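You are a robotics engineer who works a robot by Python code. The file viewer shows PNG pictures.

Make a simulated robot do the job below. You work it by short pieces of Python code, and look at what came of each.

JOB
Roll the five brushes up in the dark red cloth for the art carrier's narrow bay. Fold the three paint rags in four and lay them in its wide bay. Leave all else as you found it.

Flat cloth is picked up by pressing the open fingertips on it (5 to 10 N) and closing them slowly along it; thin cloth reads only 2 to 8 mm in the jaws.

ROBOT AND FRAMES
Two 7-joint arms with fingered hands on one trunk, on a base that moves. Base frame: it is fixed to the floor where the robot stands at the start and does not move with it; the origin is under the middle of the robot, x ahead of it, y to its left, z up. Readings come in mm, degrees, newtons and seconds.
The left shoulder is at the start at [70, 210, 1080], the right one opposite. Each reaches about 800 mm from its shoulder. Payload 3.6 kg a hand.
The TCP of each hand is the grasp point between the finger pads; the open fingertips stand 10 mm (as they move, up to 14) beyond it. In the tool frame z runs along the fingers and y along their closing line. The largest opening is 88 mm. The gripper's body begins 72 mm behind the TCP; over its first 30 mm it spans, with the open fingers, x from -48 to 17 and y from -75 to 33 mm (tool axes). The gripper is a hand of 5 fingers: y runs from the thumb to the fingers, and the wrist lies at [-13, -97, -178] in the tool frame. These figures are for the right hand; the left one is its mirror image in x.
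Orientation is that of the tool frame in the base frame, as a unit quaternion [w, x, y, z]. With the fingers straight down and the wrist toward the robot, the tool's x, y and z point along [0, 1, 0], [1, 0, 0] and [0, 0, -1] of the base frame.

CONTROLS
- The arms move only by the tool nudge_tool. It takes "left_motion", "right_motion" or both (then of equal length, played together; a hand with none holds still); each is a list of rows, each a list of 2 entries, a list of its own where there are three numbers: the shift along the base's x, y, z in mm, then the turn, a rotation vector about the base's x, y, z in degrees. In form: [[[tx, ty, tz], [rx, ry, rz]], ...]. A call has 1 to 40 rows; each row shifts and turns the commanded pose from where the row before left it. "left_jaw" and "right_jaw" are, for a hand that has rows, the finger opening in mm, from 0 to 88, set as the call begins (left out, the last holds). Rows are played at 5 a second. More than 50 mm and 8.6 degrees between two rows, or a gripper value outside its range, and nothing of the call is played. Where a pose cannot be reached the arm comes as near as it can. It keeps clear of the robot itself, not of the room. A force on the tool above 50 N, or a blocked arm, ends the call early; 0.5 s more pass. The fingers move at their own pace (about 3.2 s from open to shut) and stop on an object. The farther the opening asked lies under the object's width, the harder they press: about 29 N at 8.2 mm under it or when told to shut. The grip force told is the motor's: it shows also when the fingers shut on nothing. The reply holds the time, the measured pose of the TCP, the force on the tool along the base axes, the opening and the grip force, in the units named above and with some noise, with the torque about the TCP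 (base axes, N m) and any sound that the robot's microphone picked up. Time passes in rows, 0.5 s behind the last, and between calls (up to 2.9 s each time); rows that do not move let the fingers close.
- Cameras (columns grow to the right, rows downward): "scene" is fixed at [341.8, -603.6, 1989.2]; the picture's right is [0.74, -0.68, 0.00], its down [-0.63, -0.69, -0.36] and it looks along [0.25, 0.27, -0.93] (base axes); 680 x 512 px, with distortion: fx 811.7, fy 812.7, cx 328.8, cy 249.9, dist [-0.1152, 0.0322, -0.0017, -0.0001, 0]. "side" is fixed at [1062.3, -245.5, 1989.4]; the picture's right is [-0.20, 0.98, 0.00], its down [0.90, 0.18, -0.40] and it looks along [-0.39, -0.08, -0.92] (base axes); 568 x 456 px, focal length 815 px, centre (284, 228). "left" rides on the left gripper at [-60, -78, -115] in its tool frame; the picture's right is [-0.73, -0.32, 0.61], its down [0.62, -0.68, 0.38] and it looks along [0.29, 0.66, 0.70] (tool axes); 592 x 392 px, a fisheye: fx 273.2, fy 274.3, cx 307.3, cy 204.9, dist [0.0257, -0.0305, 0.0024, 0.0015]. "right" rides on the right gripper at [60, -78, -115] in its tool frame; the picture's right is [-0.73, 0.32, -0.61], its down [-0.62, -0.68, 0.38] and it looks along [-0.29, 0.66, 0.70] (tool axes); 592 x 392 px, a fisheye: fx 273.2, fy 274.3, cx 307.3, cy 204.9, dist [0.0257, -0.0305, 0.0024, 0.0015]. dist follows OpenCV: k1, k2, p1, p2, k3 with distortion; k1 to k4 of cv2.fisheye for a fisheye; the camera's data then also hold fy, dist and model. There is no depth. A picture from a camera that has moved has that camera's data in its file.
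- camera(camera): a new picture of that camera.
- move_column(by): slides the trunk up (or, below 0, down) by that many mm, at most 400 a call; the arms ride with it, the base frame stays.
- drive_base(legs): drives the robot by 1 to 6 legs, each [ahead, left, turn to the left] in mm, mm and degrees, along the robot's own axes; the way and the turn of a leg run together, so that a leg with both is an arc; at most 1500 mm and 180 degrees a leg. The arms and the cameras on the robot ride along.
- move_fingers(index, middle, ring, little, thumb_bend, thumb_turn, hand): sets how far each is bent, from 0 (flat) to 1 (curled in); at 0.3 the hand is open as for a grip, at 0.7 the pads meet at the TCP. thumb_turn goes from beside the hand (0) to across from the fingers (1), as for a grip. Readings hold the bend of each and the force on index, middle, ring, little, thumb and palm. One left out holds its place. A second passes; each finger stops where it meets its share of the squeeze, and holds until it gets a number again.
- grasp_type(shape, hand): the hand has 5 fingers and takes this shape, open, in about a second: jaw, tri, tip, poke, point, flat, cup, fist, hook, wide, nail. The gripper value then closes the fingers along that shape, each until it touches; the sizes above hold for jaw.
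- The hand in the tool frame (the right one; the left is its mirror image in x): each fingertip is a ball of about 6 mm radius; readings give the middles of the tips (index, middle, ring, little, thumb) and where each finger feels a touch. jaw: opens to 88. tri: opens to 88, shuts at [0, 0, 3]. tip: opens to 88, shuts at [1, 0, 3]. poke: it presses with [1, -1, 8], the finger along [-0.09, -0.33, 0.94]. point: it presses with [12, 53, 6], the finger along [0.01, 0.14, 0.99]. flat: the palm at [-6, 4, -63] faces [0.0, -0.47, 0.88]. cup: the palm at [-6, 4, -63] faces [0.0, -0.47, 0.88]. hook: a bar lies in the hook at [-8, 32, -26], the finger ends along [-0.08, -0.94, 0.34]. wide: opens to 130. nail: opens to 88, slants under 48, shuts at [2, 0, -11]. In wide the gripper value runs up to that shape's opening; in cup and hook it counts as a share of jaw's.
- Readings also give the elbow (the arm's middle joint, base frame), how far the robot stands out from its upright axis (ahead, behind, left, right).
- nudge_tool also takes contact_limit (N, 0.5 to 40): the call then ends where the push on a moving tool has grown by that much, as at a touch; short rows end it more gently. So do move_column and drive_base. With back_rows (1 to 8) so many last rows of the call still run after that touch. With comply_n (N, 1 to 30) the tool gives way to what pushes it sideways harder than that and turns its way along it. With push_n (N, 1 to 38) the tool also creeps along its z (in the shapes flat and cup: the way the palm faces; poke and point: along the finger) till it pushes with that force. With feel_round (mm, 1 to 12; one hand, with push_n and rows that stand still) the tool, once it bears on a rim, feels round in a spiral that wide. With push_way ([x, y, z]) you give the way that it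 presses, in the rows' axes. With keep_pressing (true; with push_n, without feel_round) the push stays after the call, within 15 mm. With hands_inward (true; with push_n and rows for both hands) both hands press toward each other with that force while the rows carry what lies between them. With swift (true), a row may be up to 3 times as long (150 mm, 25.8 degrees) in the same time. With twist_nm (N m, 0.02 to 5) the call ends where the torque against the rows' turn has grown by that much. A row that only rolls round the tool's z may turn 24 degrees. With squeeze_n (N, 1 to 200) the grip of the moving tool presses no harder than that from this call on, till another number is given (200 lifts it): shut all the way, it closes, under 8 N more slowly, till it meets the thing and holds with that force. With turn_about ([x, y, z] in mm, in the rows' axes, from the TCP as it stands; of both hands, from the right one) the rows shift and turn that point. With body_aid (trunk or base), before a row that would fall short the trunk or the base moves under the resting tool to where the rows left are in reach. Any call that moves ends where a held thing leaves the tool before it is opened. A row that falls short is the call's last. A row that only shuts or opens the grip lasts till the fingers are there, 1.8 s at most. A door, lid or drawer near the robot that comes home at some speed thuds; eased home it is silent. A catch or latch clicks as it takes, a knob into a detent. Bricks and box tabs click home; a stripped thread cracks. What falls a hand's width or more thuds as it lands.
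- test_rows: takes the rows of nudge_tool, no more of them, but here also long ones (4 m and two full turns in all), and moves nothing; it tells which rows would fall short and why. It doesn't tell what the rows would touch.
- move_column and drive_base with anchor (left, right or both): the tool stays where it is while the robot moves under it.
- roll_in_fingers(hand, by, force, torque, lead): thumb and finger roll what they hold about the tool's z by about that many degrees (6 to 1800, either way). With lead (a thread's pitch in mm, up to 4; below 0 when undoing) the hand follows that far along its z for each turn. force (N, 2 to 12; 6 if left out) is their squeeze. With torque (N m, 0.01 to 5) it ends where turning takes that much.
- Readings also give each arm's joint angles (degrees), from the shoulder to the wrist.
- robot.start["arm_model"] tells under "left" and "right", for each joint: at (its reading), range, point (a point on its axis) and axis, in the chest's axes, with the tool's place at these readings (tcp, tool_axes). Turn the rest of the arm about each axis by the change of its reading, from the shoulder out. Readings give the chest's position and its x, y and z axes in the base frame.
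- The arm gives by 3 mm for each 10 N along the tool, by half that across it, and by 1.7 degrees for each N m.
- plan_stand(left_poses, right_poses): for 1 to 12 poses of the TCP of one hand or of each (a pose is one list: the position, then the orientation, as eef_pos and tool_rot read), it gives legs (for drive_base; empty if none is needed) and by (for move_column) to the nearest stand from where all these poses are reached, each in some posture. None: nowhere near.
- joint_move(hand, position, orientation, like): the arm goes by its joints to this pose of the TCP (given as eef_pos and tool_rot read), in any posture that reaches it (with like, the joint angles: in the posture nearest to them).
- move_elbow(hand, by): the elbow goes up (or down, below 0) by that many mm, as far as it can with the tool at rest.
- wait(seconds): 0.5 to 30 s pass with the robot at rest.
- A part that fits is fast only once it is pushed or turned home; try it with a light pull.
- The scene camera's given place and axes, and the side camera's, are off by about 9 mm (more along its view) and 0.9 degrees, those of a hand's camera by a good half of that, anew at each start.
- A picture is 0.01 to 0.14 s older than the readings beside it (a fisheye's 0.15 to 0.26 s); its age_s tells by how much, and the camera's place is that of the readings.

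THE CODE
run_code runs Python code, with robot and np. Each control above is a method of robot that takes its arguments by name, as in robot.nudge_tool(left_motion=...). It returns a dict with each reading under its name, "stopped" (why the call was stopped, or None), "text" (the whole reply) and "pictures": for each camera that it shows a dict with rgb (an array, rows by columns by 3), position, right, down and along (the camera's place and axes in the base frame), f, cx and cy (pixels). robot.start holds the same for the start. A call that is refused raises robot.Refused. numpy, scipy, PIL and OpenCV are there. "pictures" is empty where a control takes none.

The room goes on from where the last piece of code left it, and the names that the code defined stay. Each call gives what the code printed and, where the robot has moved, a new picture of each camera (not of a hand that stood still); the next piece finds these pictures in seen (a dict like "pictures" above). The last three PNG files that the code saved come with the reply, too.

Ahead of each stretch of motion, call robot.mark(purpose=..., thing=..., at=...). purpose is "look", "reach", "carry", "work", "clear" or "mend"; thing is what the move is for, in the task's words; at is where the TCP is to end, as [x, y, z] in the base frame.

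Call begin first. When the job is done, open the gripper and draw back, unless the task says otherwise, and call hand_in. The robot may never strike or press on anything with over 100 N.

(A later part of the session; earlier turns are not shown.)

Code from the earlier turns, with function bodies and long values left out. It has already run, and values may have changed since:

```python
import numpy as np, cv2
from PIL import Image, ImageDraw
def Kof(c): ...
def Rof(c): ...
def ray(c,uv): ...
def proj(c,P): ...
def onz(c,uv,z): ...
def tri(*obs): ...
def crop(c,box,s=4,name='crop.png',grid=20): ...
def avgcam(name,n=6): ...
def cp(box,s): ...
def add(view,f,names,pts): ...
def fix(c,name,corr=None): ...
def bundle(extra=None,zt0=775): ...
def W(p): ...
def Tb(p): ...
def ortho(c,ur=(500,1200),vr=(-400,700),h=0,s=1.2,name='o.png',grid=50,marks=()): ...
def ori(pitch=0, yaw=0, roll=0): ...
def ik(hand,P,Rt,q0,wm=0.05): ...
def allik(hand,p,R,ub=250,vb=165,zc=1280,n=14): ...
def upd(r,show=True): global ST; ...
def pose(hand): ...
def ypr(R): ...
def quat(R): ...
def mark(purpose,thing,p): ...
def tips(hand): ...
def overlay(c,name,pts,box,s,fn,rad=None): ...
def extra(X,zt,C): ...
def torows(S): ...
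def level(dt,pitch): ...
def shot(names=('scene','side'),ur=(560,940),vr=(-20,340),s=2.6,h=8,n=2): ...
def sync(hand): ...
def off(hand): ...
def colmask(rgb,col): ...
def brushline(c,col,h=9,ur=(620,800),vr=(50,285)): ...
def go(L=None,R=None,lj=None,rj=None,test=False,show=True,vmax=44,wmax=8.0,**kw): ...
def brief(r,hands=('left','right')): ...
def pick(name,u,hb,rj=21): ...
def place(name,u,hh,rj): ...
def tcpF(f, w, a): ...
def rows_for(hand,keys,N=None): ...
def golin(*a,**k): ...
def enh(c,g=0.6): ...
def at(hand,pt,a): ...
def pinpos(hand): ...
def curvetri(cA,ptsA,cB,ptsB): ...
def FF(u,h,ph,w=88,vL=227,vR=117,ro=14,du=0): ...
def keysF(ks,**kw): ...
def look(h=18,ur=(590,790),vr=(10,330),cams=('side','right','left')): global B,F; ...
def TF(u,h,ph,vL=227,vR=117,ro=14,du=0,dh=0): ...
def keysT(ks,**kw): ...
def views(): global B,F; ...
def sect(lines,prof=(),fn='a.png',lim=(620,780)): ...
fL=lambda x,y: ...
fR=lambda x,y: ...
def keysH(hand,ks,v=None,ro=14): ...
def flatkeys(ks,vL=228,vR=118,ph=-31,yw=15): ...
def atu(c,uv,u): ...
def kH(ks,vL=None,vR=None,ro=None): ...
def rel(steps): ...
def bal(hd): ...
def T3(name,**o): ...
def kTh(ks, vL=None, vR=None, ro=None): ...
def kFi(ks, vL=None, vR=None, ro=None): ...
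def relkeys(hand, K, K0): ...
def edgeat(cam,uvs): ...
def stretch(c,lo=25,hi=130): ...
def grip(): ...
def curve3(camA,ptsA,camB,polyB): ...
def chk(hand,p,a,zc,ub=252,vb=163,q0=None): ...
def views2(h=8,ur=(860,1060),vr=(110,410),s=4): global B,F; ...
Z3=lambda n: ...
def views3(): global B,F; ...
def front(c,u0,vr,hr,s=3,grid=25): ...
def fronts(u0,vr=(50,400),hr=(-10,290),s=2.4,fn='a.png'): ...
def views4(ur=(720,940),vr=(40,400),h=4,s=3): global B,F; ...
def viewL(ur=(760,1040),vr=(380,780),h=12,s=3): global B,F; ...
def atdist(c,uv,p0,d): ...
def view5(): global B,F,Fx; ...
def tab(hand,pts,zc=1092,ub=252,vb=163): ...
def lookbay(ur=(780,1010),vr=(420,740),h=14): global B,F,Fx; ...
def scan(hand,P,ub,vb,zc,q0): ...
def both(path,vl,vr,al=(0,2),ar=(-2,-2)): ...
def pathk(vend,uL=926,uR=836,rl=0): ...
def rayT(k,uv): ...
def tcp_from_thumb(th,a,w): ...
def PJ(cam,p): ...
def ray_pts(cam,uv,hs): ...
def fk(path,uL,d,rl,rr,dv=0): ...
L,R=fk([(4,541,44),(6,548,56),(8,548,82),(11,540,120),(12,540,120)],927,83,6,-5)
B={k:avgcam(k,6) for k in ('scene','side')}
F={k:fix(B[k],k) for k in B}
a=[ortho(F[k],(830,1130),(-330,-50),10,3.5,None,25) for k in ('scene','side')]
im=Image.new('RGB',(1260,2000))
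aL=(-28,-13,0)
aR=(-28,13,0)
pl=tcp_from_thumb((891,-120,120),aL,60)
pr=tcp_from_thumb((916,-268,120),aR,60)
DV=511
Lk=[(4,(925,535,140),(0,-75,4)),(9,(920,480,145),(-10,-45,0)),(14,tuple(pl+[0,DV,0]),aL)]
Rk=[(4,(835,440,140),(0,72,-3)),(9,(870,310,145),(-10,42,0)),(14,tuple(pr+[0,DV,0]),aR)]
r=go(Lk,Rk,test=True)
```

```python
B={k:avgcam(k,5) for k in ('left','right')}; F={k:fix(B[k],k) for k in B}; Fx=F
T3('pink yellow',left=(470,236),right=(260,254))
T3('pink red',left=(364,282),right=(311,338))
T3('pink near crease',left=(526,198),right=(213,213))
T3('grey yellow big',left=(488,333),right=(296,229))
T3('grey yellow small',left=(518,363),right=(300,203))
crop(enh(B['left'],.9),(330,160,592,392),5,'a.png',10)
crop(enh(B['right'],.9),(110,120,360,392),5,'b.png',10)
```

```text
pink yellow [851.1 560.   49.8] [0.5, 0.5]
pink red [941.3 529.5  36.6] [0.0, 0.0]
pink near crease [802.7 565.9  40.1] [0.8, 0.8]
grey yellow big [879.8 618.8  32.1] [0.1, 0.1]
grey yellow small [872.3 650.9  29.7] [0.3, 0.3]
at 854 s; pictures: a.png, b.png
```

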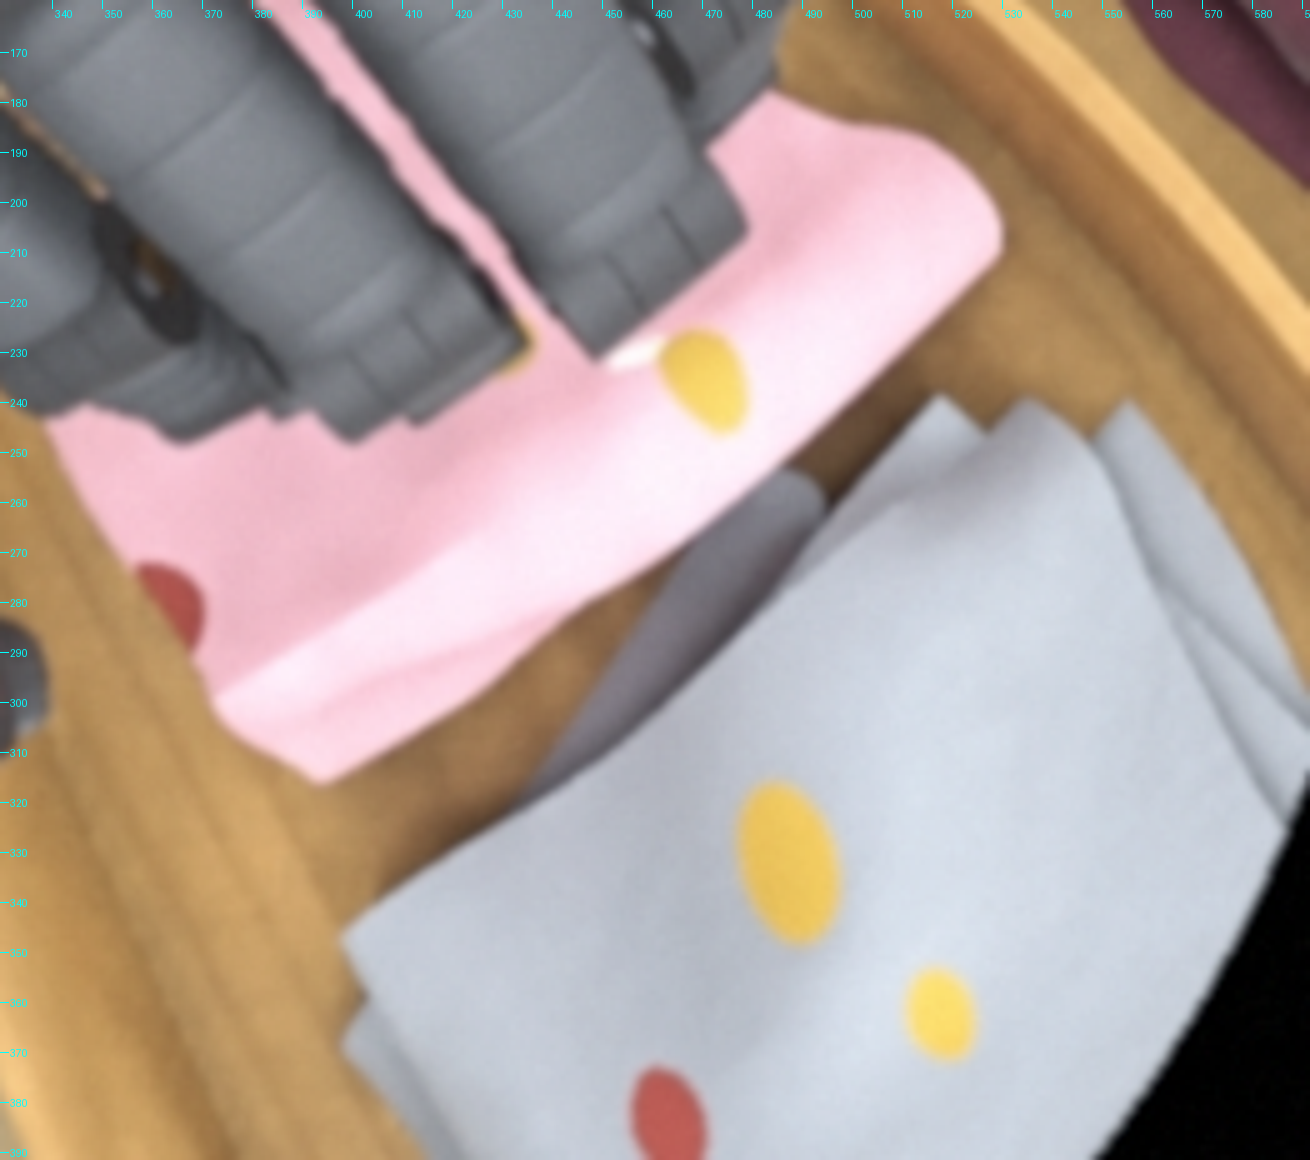

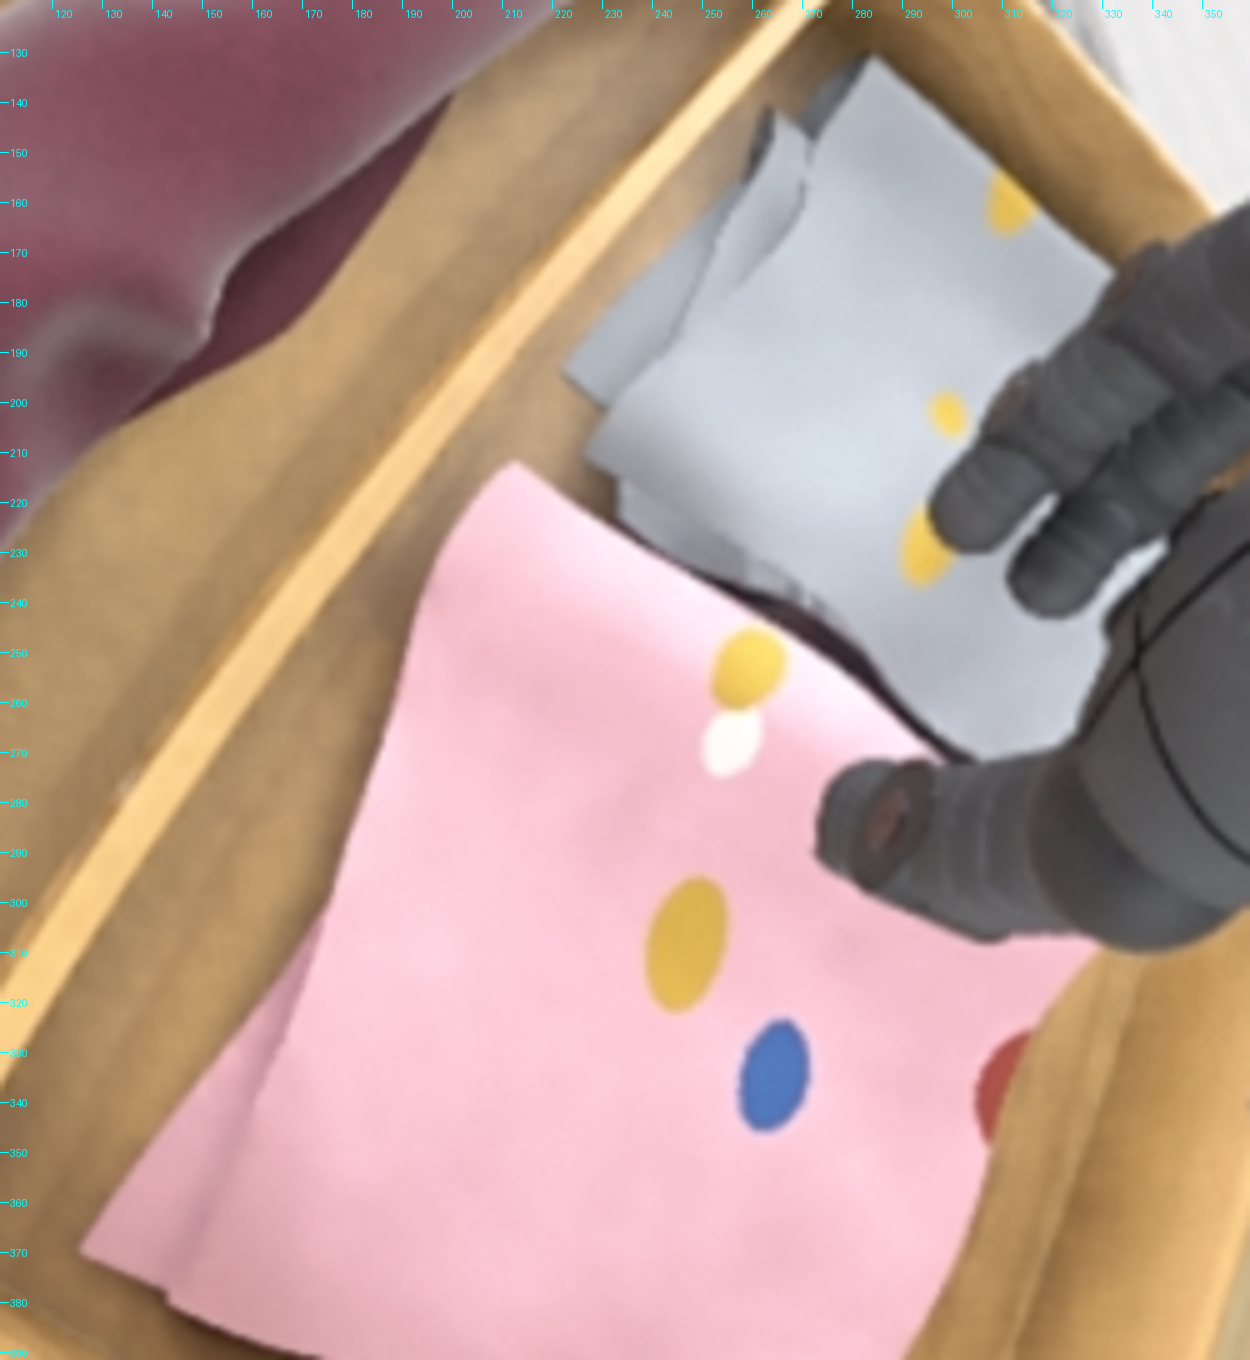

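```python
mark('work','pink paint rag',(920,578,42))
L,R=fk([(3,547,85),(6,552,62)],920,84,5,-4)
r=go(L,R,test=True)
L2,R2=fk([(3,547,85),(6,552,62),(8,557,54),(10,567,46),(12,578,40)],920,84,5,-4)
r2=go(L2,R2,test=True)
```

```text
6 every row is in reach
left fingertips at the last pose, as now bent (base frame): [[1031.0, 234.0, 858.0], [1045.0, 230.0, 859.0], [1058.0, 226.0, 864.0], [1068.0, 221.0, 876.0], [1049.0, 274.0, 859.0]]
right fingertips at the last pose, as now bent (base frame): [[963.0, 298.0, 855.0], [977.0, 294.0, 856.0], [990.0, 290.0, 860.0], [1002.0, 288.0, 871.0], [955.0, 256.0, 856.0]]
12 every row is in reach
left fingertips at the last pose, as now bent (base frame): [[1039.0, 259.0, 836.0], [1052.0, 255.0, 837.0], [1065.0, 251.0, 842.0], [1076.0, 245.0, 854.0], [1056.0, 299.0, 837.0]]
right fingertips at the last pose, as now bent (base frame): [[971.0, 323.0, 833.0], [984.0, 319.0, 834.0], [997.0, 315.0, 838.0], [1009.0, 313.0, 849.0], [963.0, 281.0, 834.0]]
at 854 s; pictures: scene, side
```

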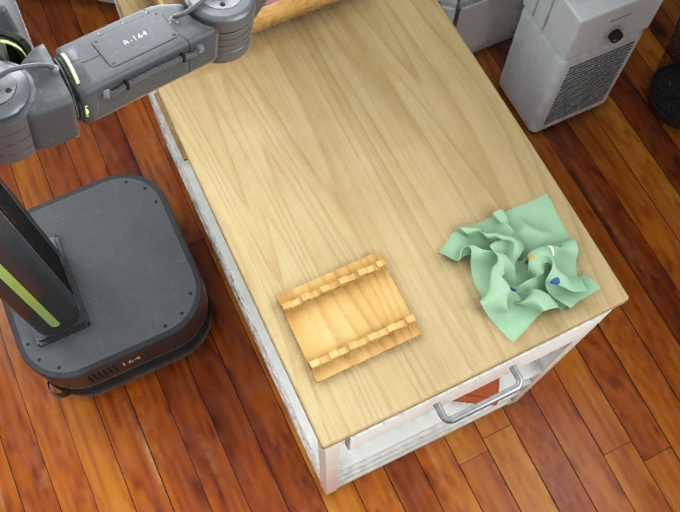

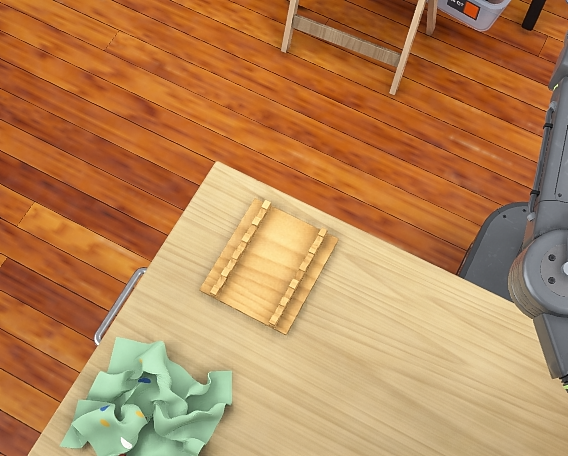

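```python
def fk2(path,uL,d,rl,rr):
    return [(n,(uL,v,h),(0,-90,rl)) for n,v,h in path],[(n,(uL-d,v+1,h+1),(0,90,rr)) for n,v,h in path]
L,R=fk2([(4,547,85),(7,551,64)],920,84,3,-2)
go(L,R,lj=0,rj=0)
L,R=fk2([(2,556,55),(4,566,46),(6,577,39),(7,577,39)],920,84,3,-2)
r=go(L,R,lj=0,rj=0,contact_limit=5)
views3()
ortho(F['right'],(760,1010),(370,640),20,4,'b.png',25)
```

```text
t 856.6 stopped None
 L p [919.4 550.   64.4] pyr [  0.3 -90.    3. ] F [0.8 0.  0.7] w 0.0 g 17.3 ff [0.0, 0.0, 0.0, 0.0, 0.0, 0.0] q [72, 28, -82, 44, 117, -69, -87] touch None
 R p [835.8 551.9  65.9] pyr [ 0.1 89.8 -1.8] F [ 0.7 -0.8 -0.7] w 0.0 g 3.3 ff [0.0, 0.0, 0.0, 0.0, 0.1, 0.1] q [74, -11, -92, 42, 103, -50, -48] touch None
t 858.9 stopped None
 L p [920.3 575.8  39.1] pyr [  0.3 -90.    3. ] F [0.5 0.3 1.6] w 0.0 g 29.1 ff [0.0, 0.1, 0.1, 0.0, 0.0, 0.0] q [70, 26, -80, 34, 117, -71, -94] touch None
 R p [836.8 575.   41.9] pyr [ 0.1 89.8 -1.6] F [ 0.3 -1.4 -0.1] w 0.0 g 28.9 ff [0.1, 0.0, 0.1, 0.0, 0.0, 0.1] q [70, -24, -88, 19, 106, -52, -60] touch None
  ["right hand out of reach, approached as far as the arm can: row 6 (row 6: the arm would meet the robot's body; short by 4.0 mm and 0.0 degrees)"]
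at 860 s; pictures: scene, right, left, side, c.png, a.png, b.png
```

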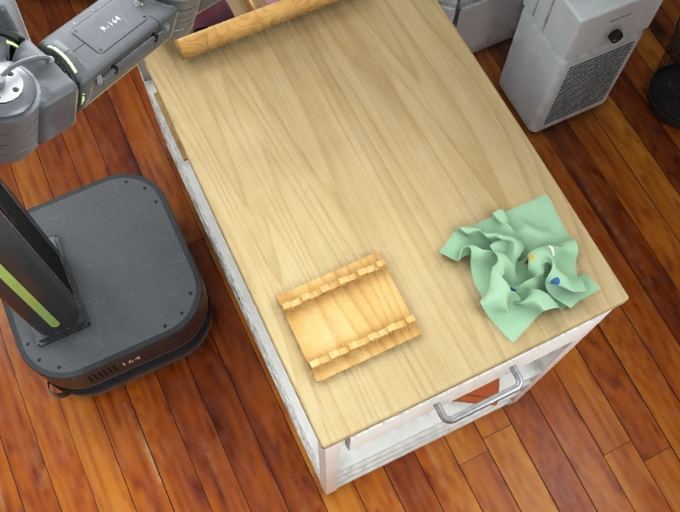

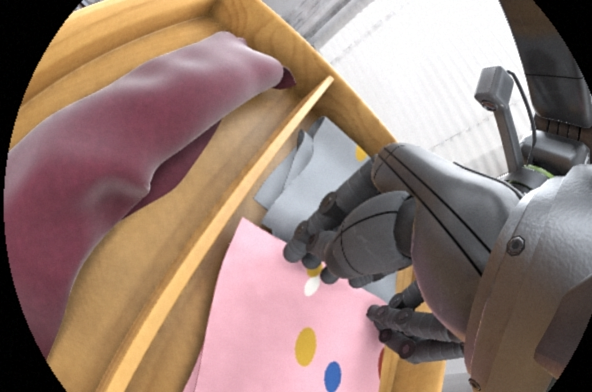

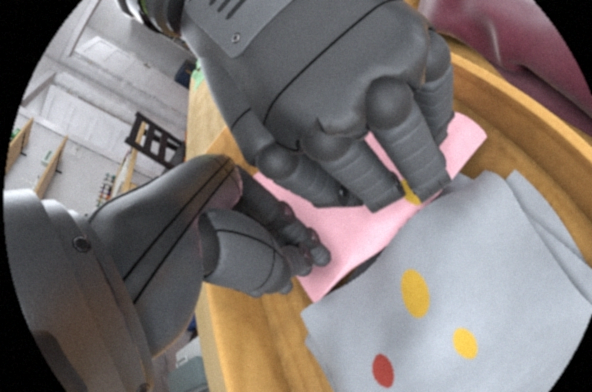

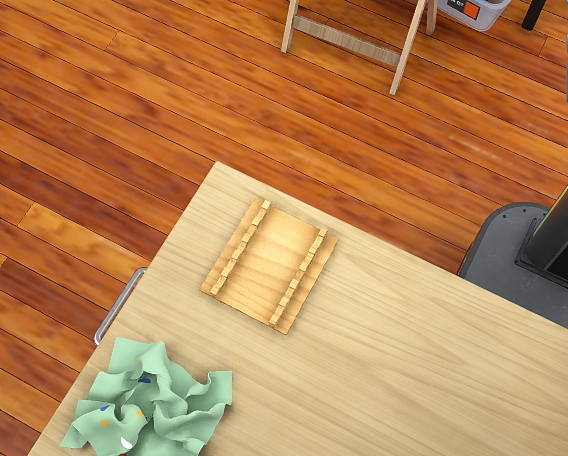

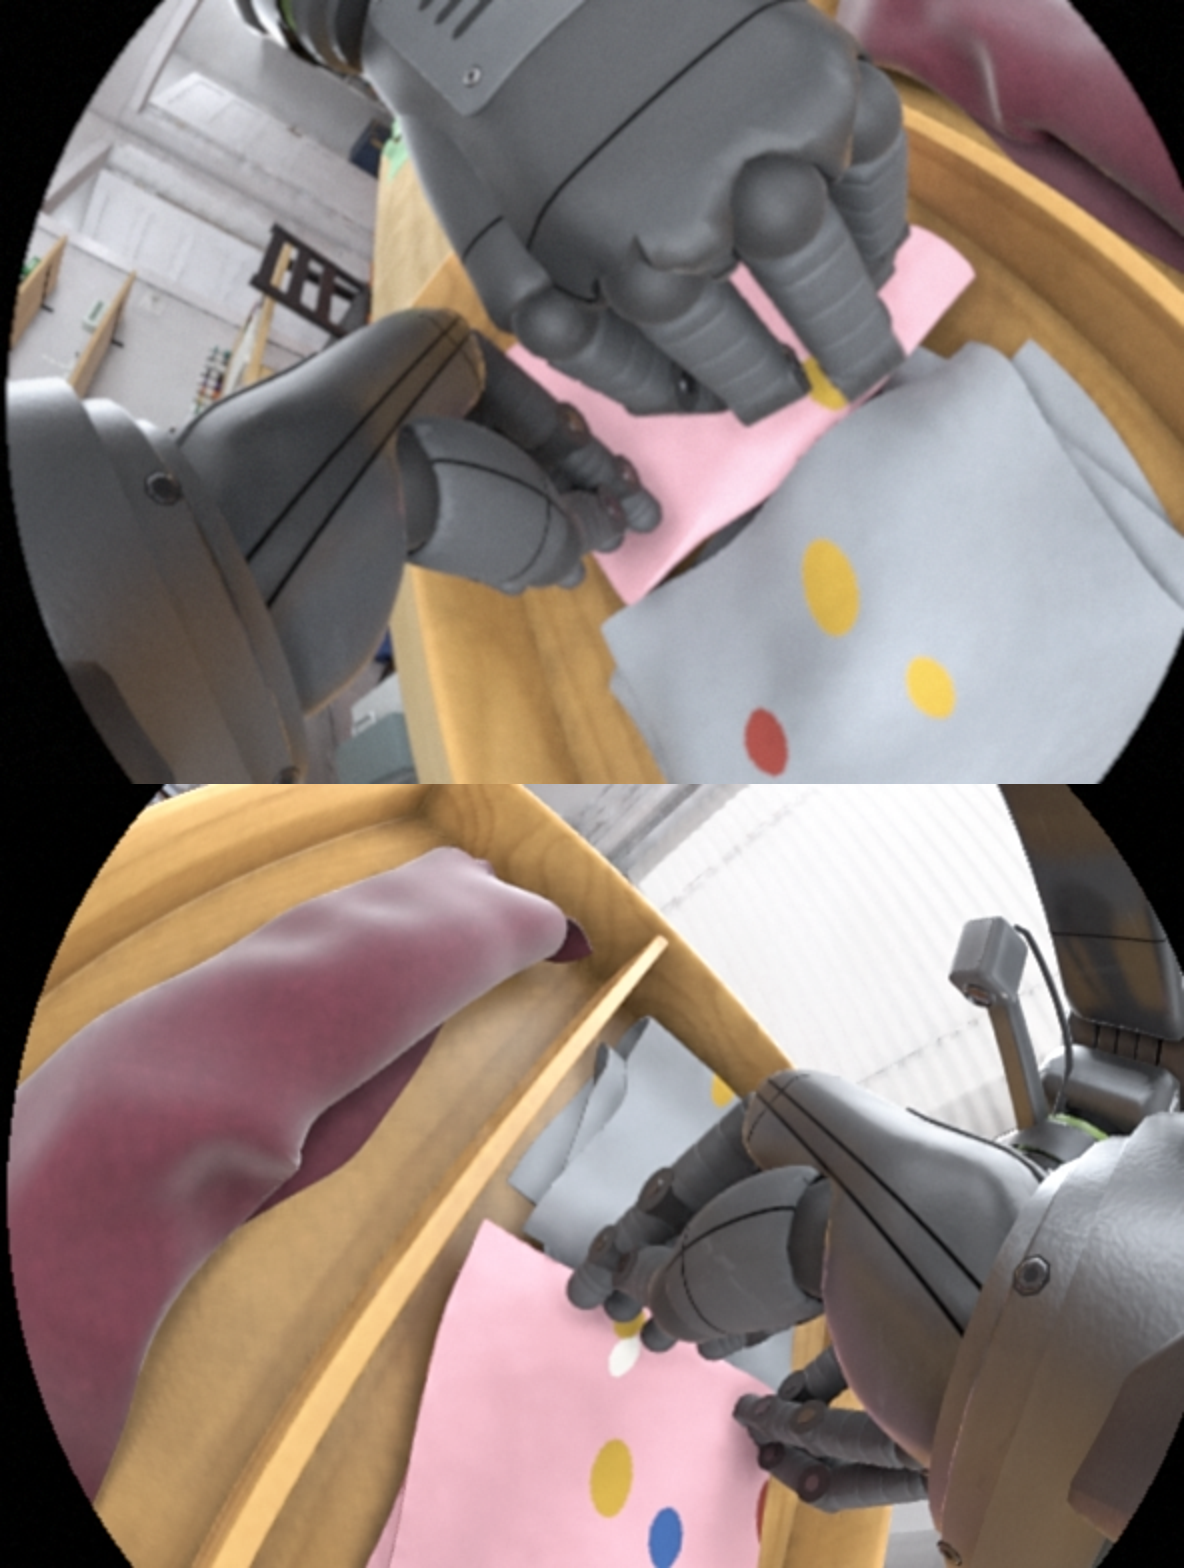

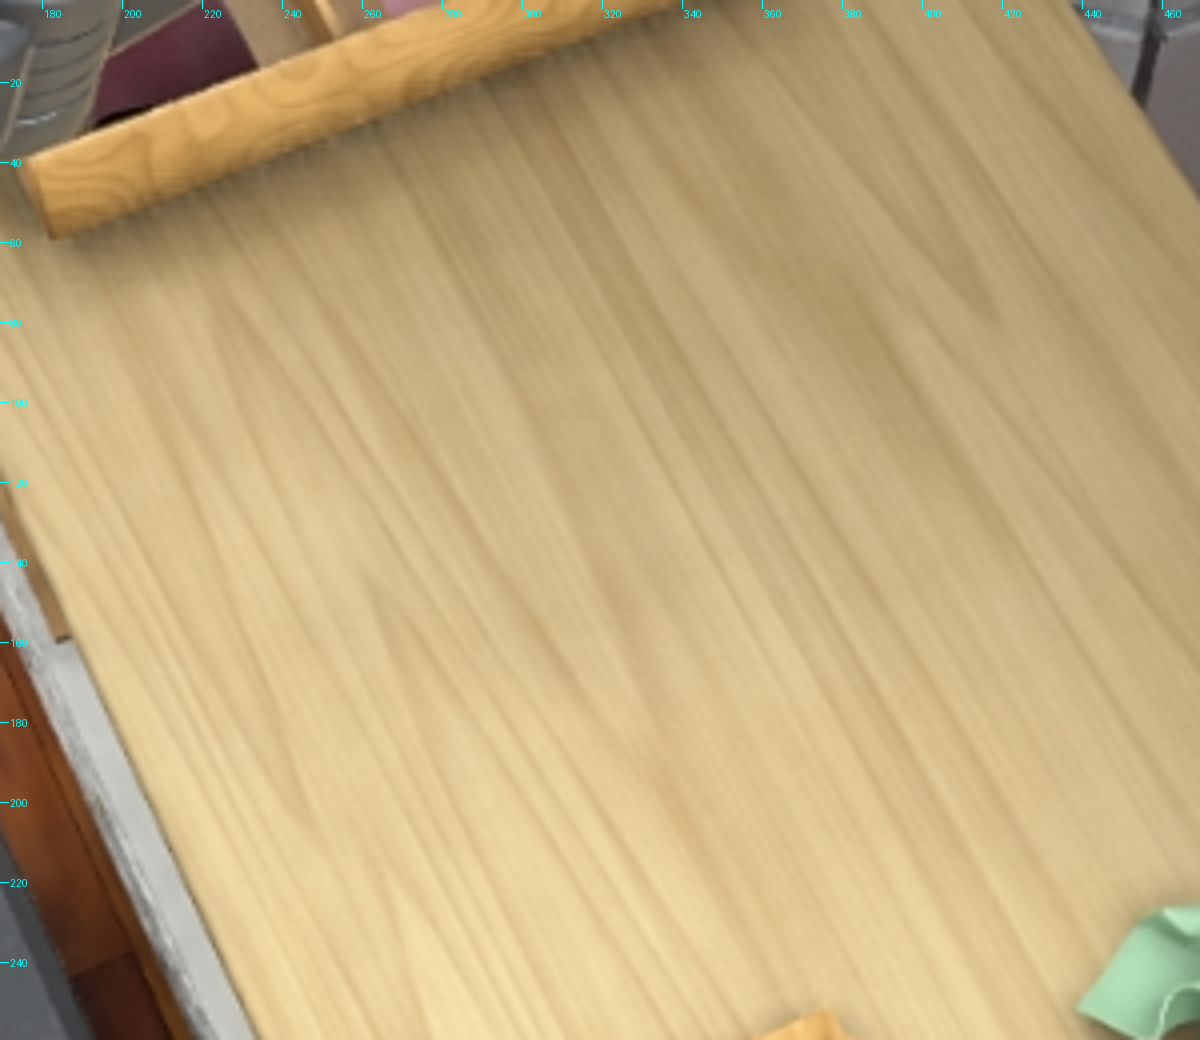

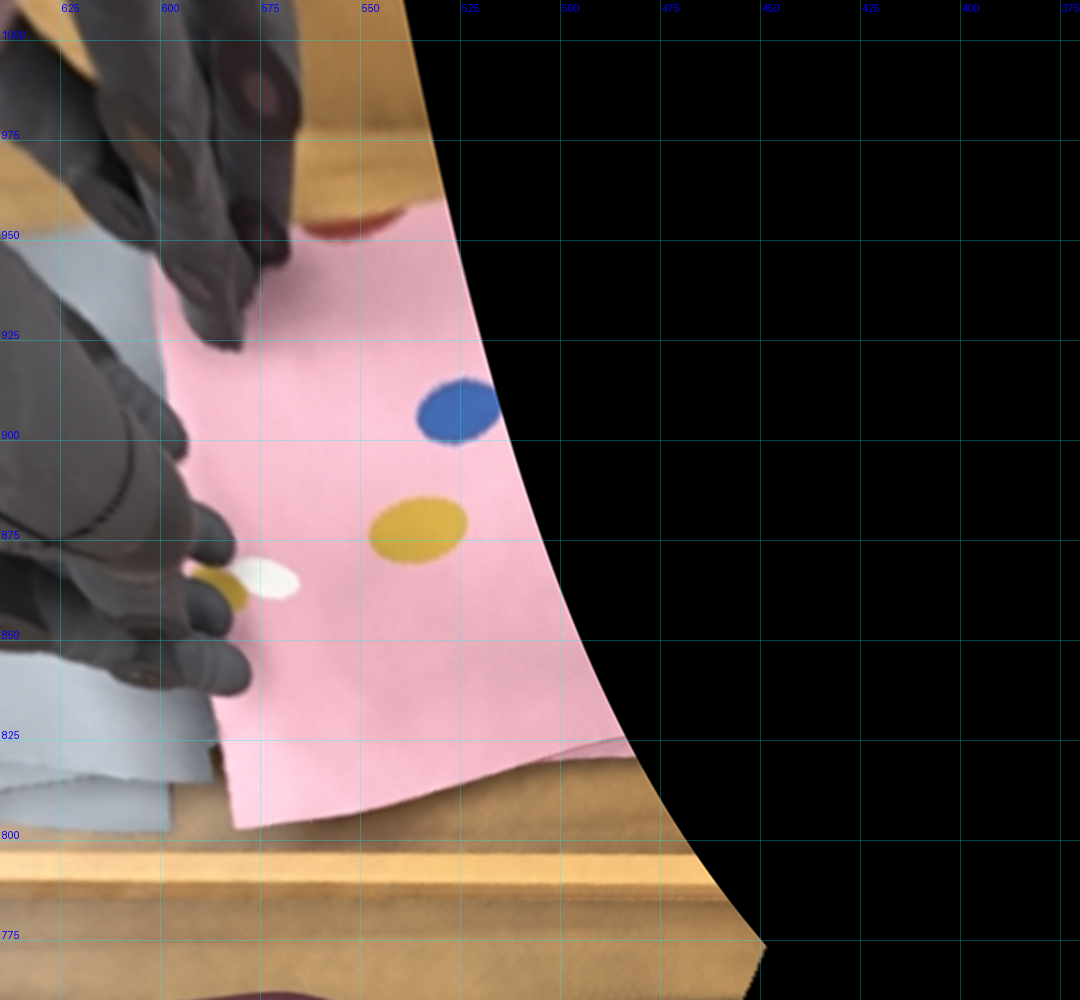

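```python
mark('clear','pink paint rag',(922,535,135))
Lk=[(2,(920,574,58),(0,-90,3)),(4,(920,562,95),(0,-88,3)),(7,(922,535,138),(0,-75,3))]
Rk=[(2,(836,571,60),(0,90,-2)),(4,(834,540,100),(0,87,-2)),(7,(832,455,138),(0,72,-2))]
r=go(Lk,Rk,test=True)
if 'every row' in r['text']:
    go(Lk,Rk,lj=0,rj=0)
    lookbay((770,1010),(400,740),22)
    Image.fromarray(enh(B['right'],.9)['rgb']).resize((1184,784),Image.BICUBIC).save('b.png')
```

```text
7 every row is in reach
left fingertips at the last pose, as now bent (base frame): [[1033.0, 236.0, 931.0], [1048.0, 233.0, 931.0], [1062.0, 237.0, 936.0], [1074.0, 234.0, 947.0], [1039.0, 232.0, 936.0]]
right fingertips at the last pose, as now bent (base frame): [[922.0, 183.0, 936.0], [937.0, 180.0, 934.0], [946.0, 169.0, 938.0], [957.0, 163.0, 948.0], [934.0, 191.0, 941.0]]
t 862.3 stopped None
 L p [921.1 533.6 138.5] pyr [  0.1 -75.    3. ] F [0.5 0.9 0.5] w 0.0 g 2.8 ff [0.1, 0.0, 0.0, 0.0, 0.0, 0.1] q [80, 37, -85, 64, 112, -60, -58] touch None
 R p [831.1 450.2 141.1] pyr [ 0.1 71.9 -2.1] F [ 0.5 -0.2 -0.5] w 0.0 g 2.9 ff [0.0, 0.1, 0.0, 0.0, 0.1, 0.0] q [88, 15, -100, 83, 90, -42, -4] touch None
at 862 s; pictures: scene, right, left, side, a.png, c.png, b.png
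```

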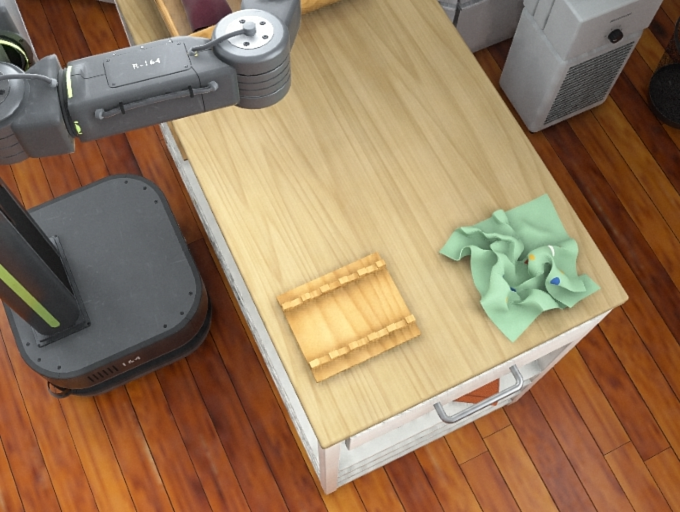

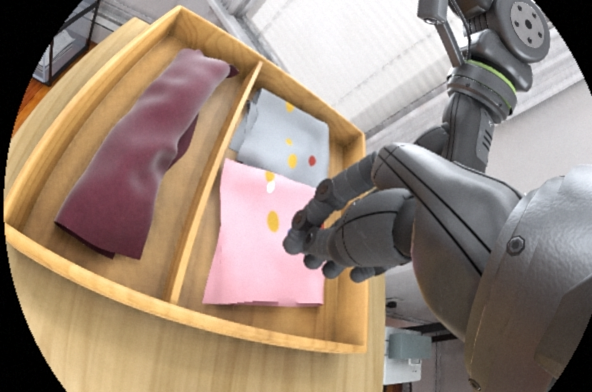

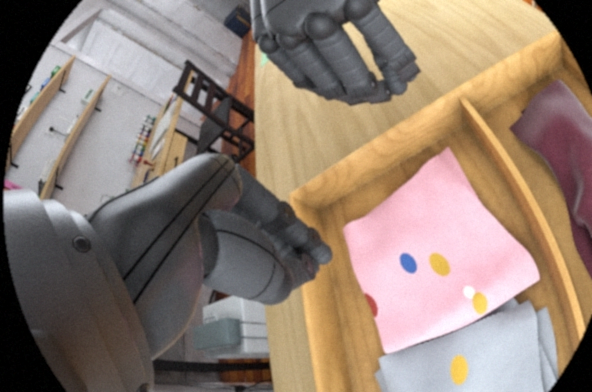

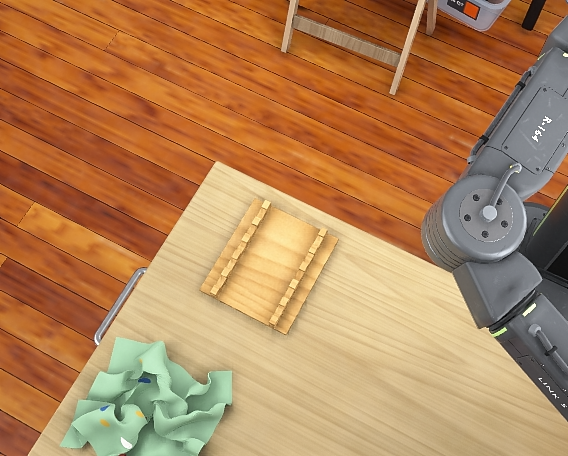

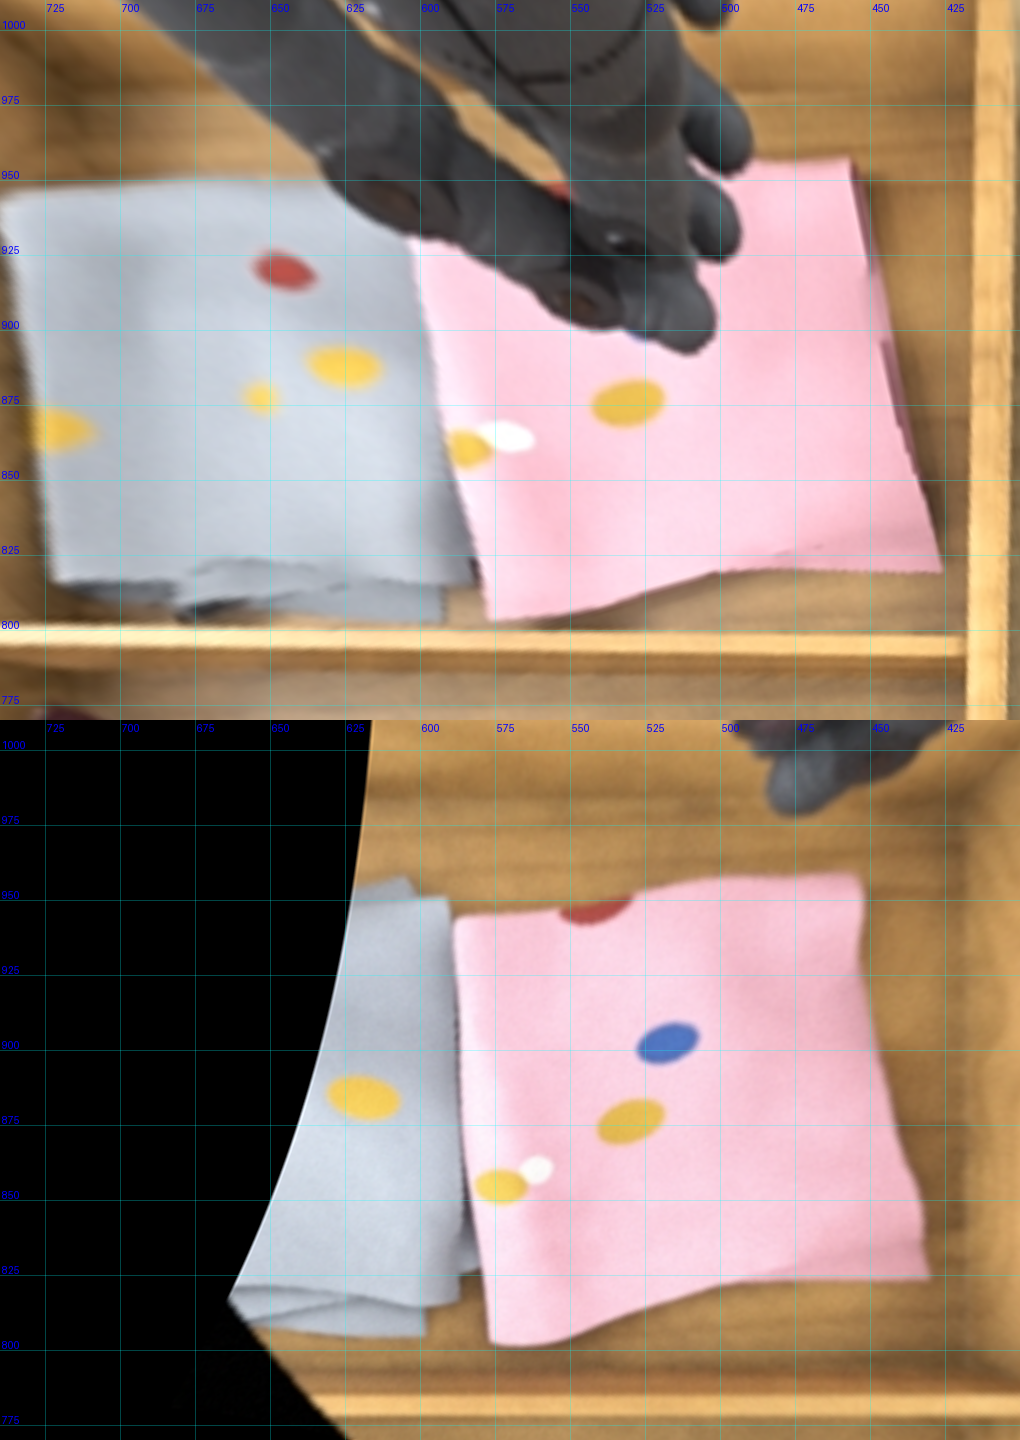

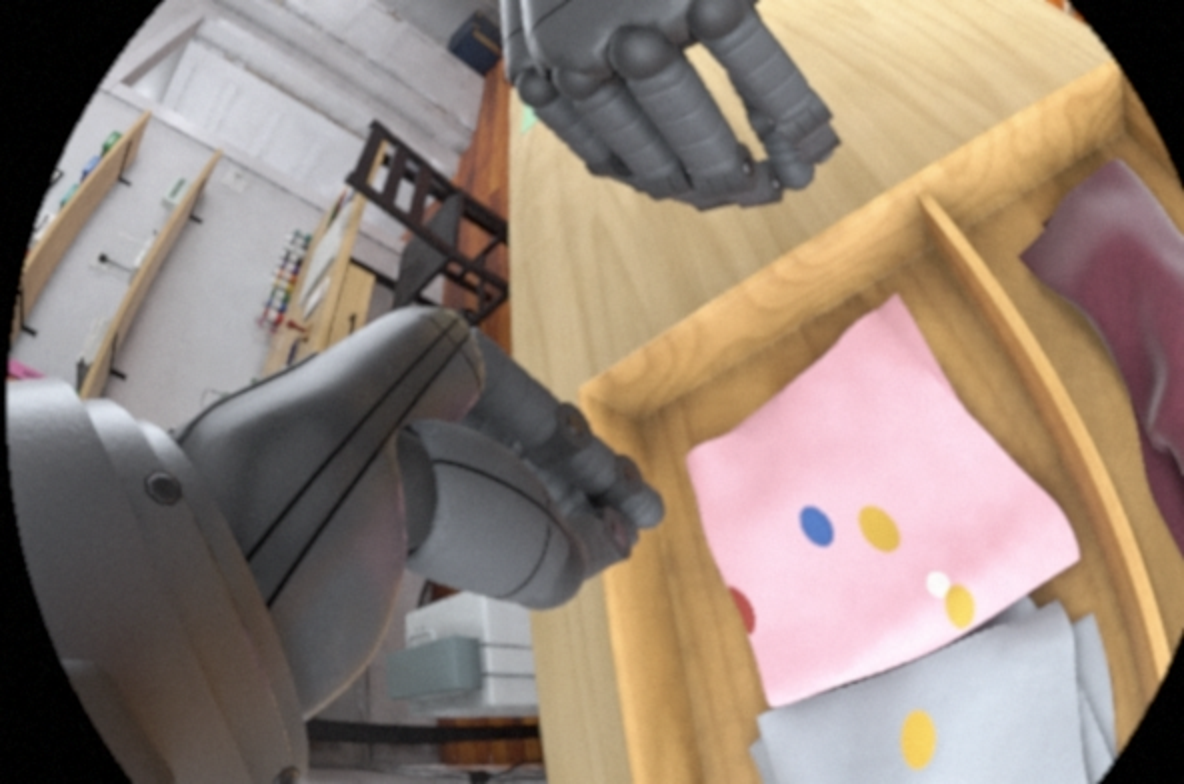

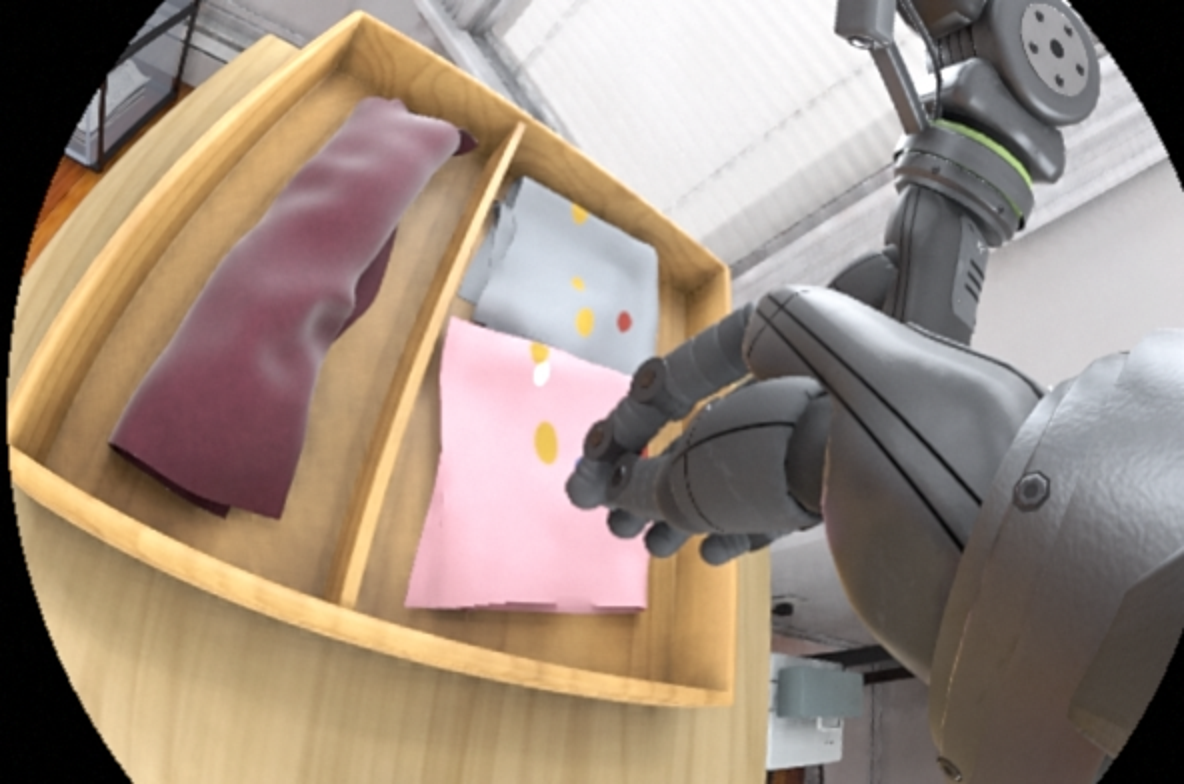

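```python
T3('pink yellow',left=(480,303),right=(270,176))
aL=(-28,-13,0); aR=(-28,13,0)
pl=tcp_from_thumb((891,-120,120),aL,60); pr=tcp_from_thumb((916,-268,120),aR,60)
DV=511
mark('reach','green paint rag',tuple(pl))
Lk=[(5,(920,470,145),(-12,-44,0)),(10,tuple(pl+[0,DV,0]),aL)]
Rk=[(5,(875,320,145),(-12,42,0)),(10,tuple(pr+[0,DV,0]),aR)]
r=go(Lk,Rk,test=True)
if 'every row' in r['text']:
    go(Lk,Rk,lj=60,rj=60)
    r=robot.drive_base(legs=[[0,-DV,0]]); upd(r); sync('left'); sync('right')
    print(Tb(np.array(r['chest position'])))
    views4((820,1130),(-340,-20),8,3)
```

```text
pink yellow [851.4 574.   36.9] [1.0, 1.0]
12 every row is in reach
left fingertips at the last pose, as now bent (base frame): [[991.0, 85.0, 936.0], [1002.0, 98.0, 936.0], [1006.0, 111.0, 939.0], [1010.0, 124.0, 949.0], [993.0, 94.0, 939.0]]
right fingertips at the last pose, as now bent (base frame): [[976.0, -39.0, 941.0], [978.0, -57.0, 938.0], [976.0, -69.0, 941.0], [972.0, -82.0, 951.0], [981.0, -47.0, 944.0]]
t 866.1 stopped None
 L p [920.1 383.1 142. ] pyr [-27.7 -13.3   0. ] F [1.3 0.5 0.4] w 60.0 g 0.0 ff [0.1, 0.0, 0.0, 0.0, 0.0, 0.0] q [65, 29, -82, 99, 7, -58, 75] touch None
 R p [945.  245.3 143.7] pyr [-28.1  12.8   0. ] F [-1.6 -1.   0.3] w 60.7 g 0.1 ff [0.0, 0.0, 0.0, 0.0, 0.1, 0.0] q [67, 41, -84, 98, 10, -46, 74] touch None
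t 869.4 stopped None
 L p [ 922.  -130.3  141.6] pyr [-27.7 -13.2  -0.1] F [0.7 0.2 1.1] w 60.0 g 0.0 ff [0.0, 0.1, 0.0, 0.1, 0.0, 0.0] q [65, 29, -82, 99, 7, -58, 75] touch None
 R p [ 946.9 -267.5  144.1] pyr [-28.1  12.7  -0.1] F [-0.5 -1.3  0.4] w 60.7 g 0.1 ff [0.1, 0.1, 0.0, 0.0, 0.0, 0.0] q [67, 41, -84, 98, 11, -46, 74] touch None
[ 302.2 -154.4  390.5]
at 869 s; pictures: scene, right, left, side, c.png, b.png, a.png
```

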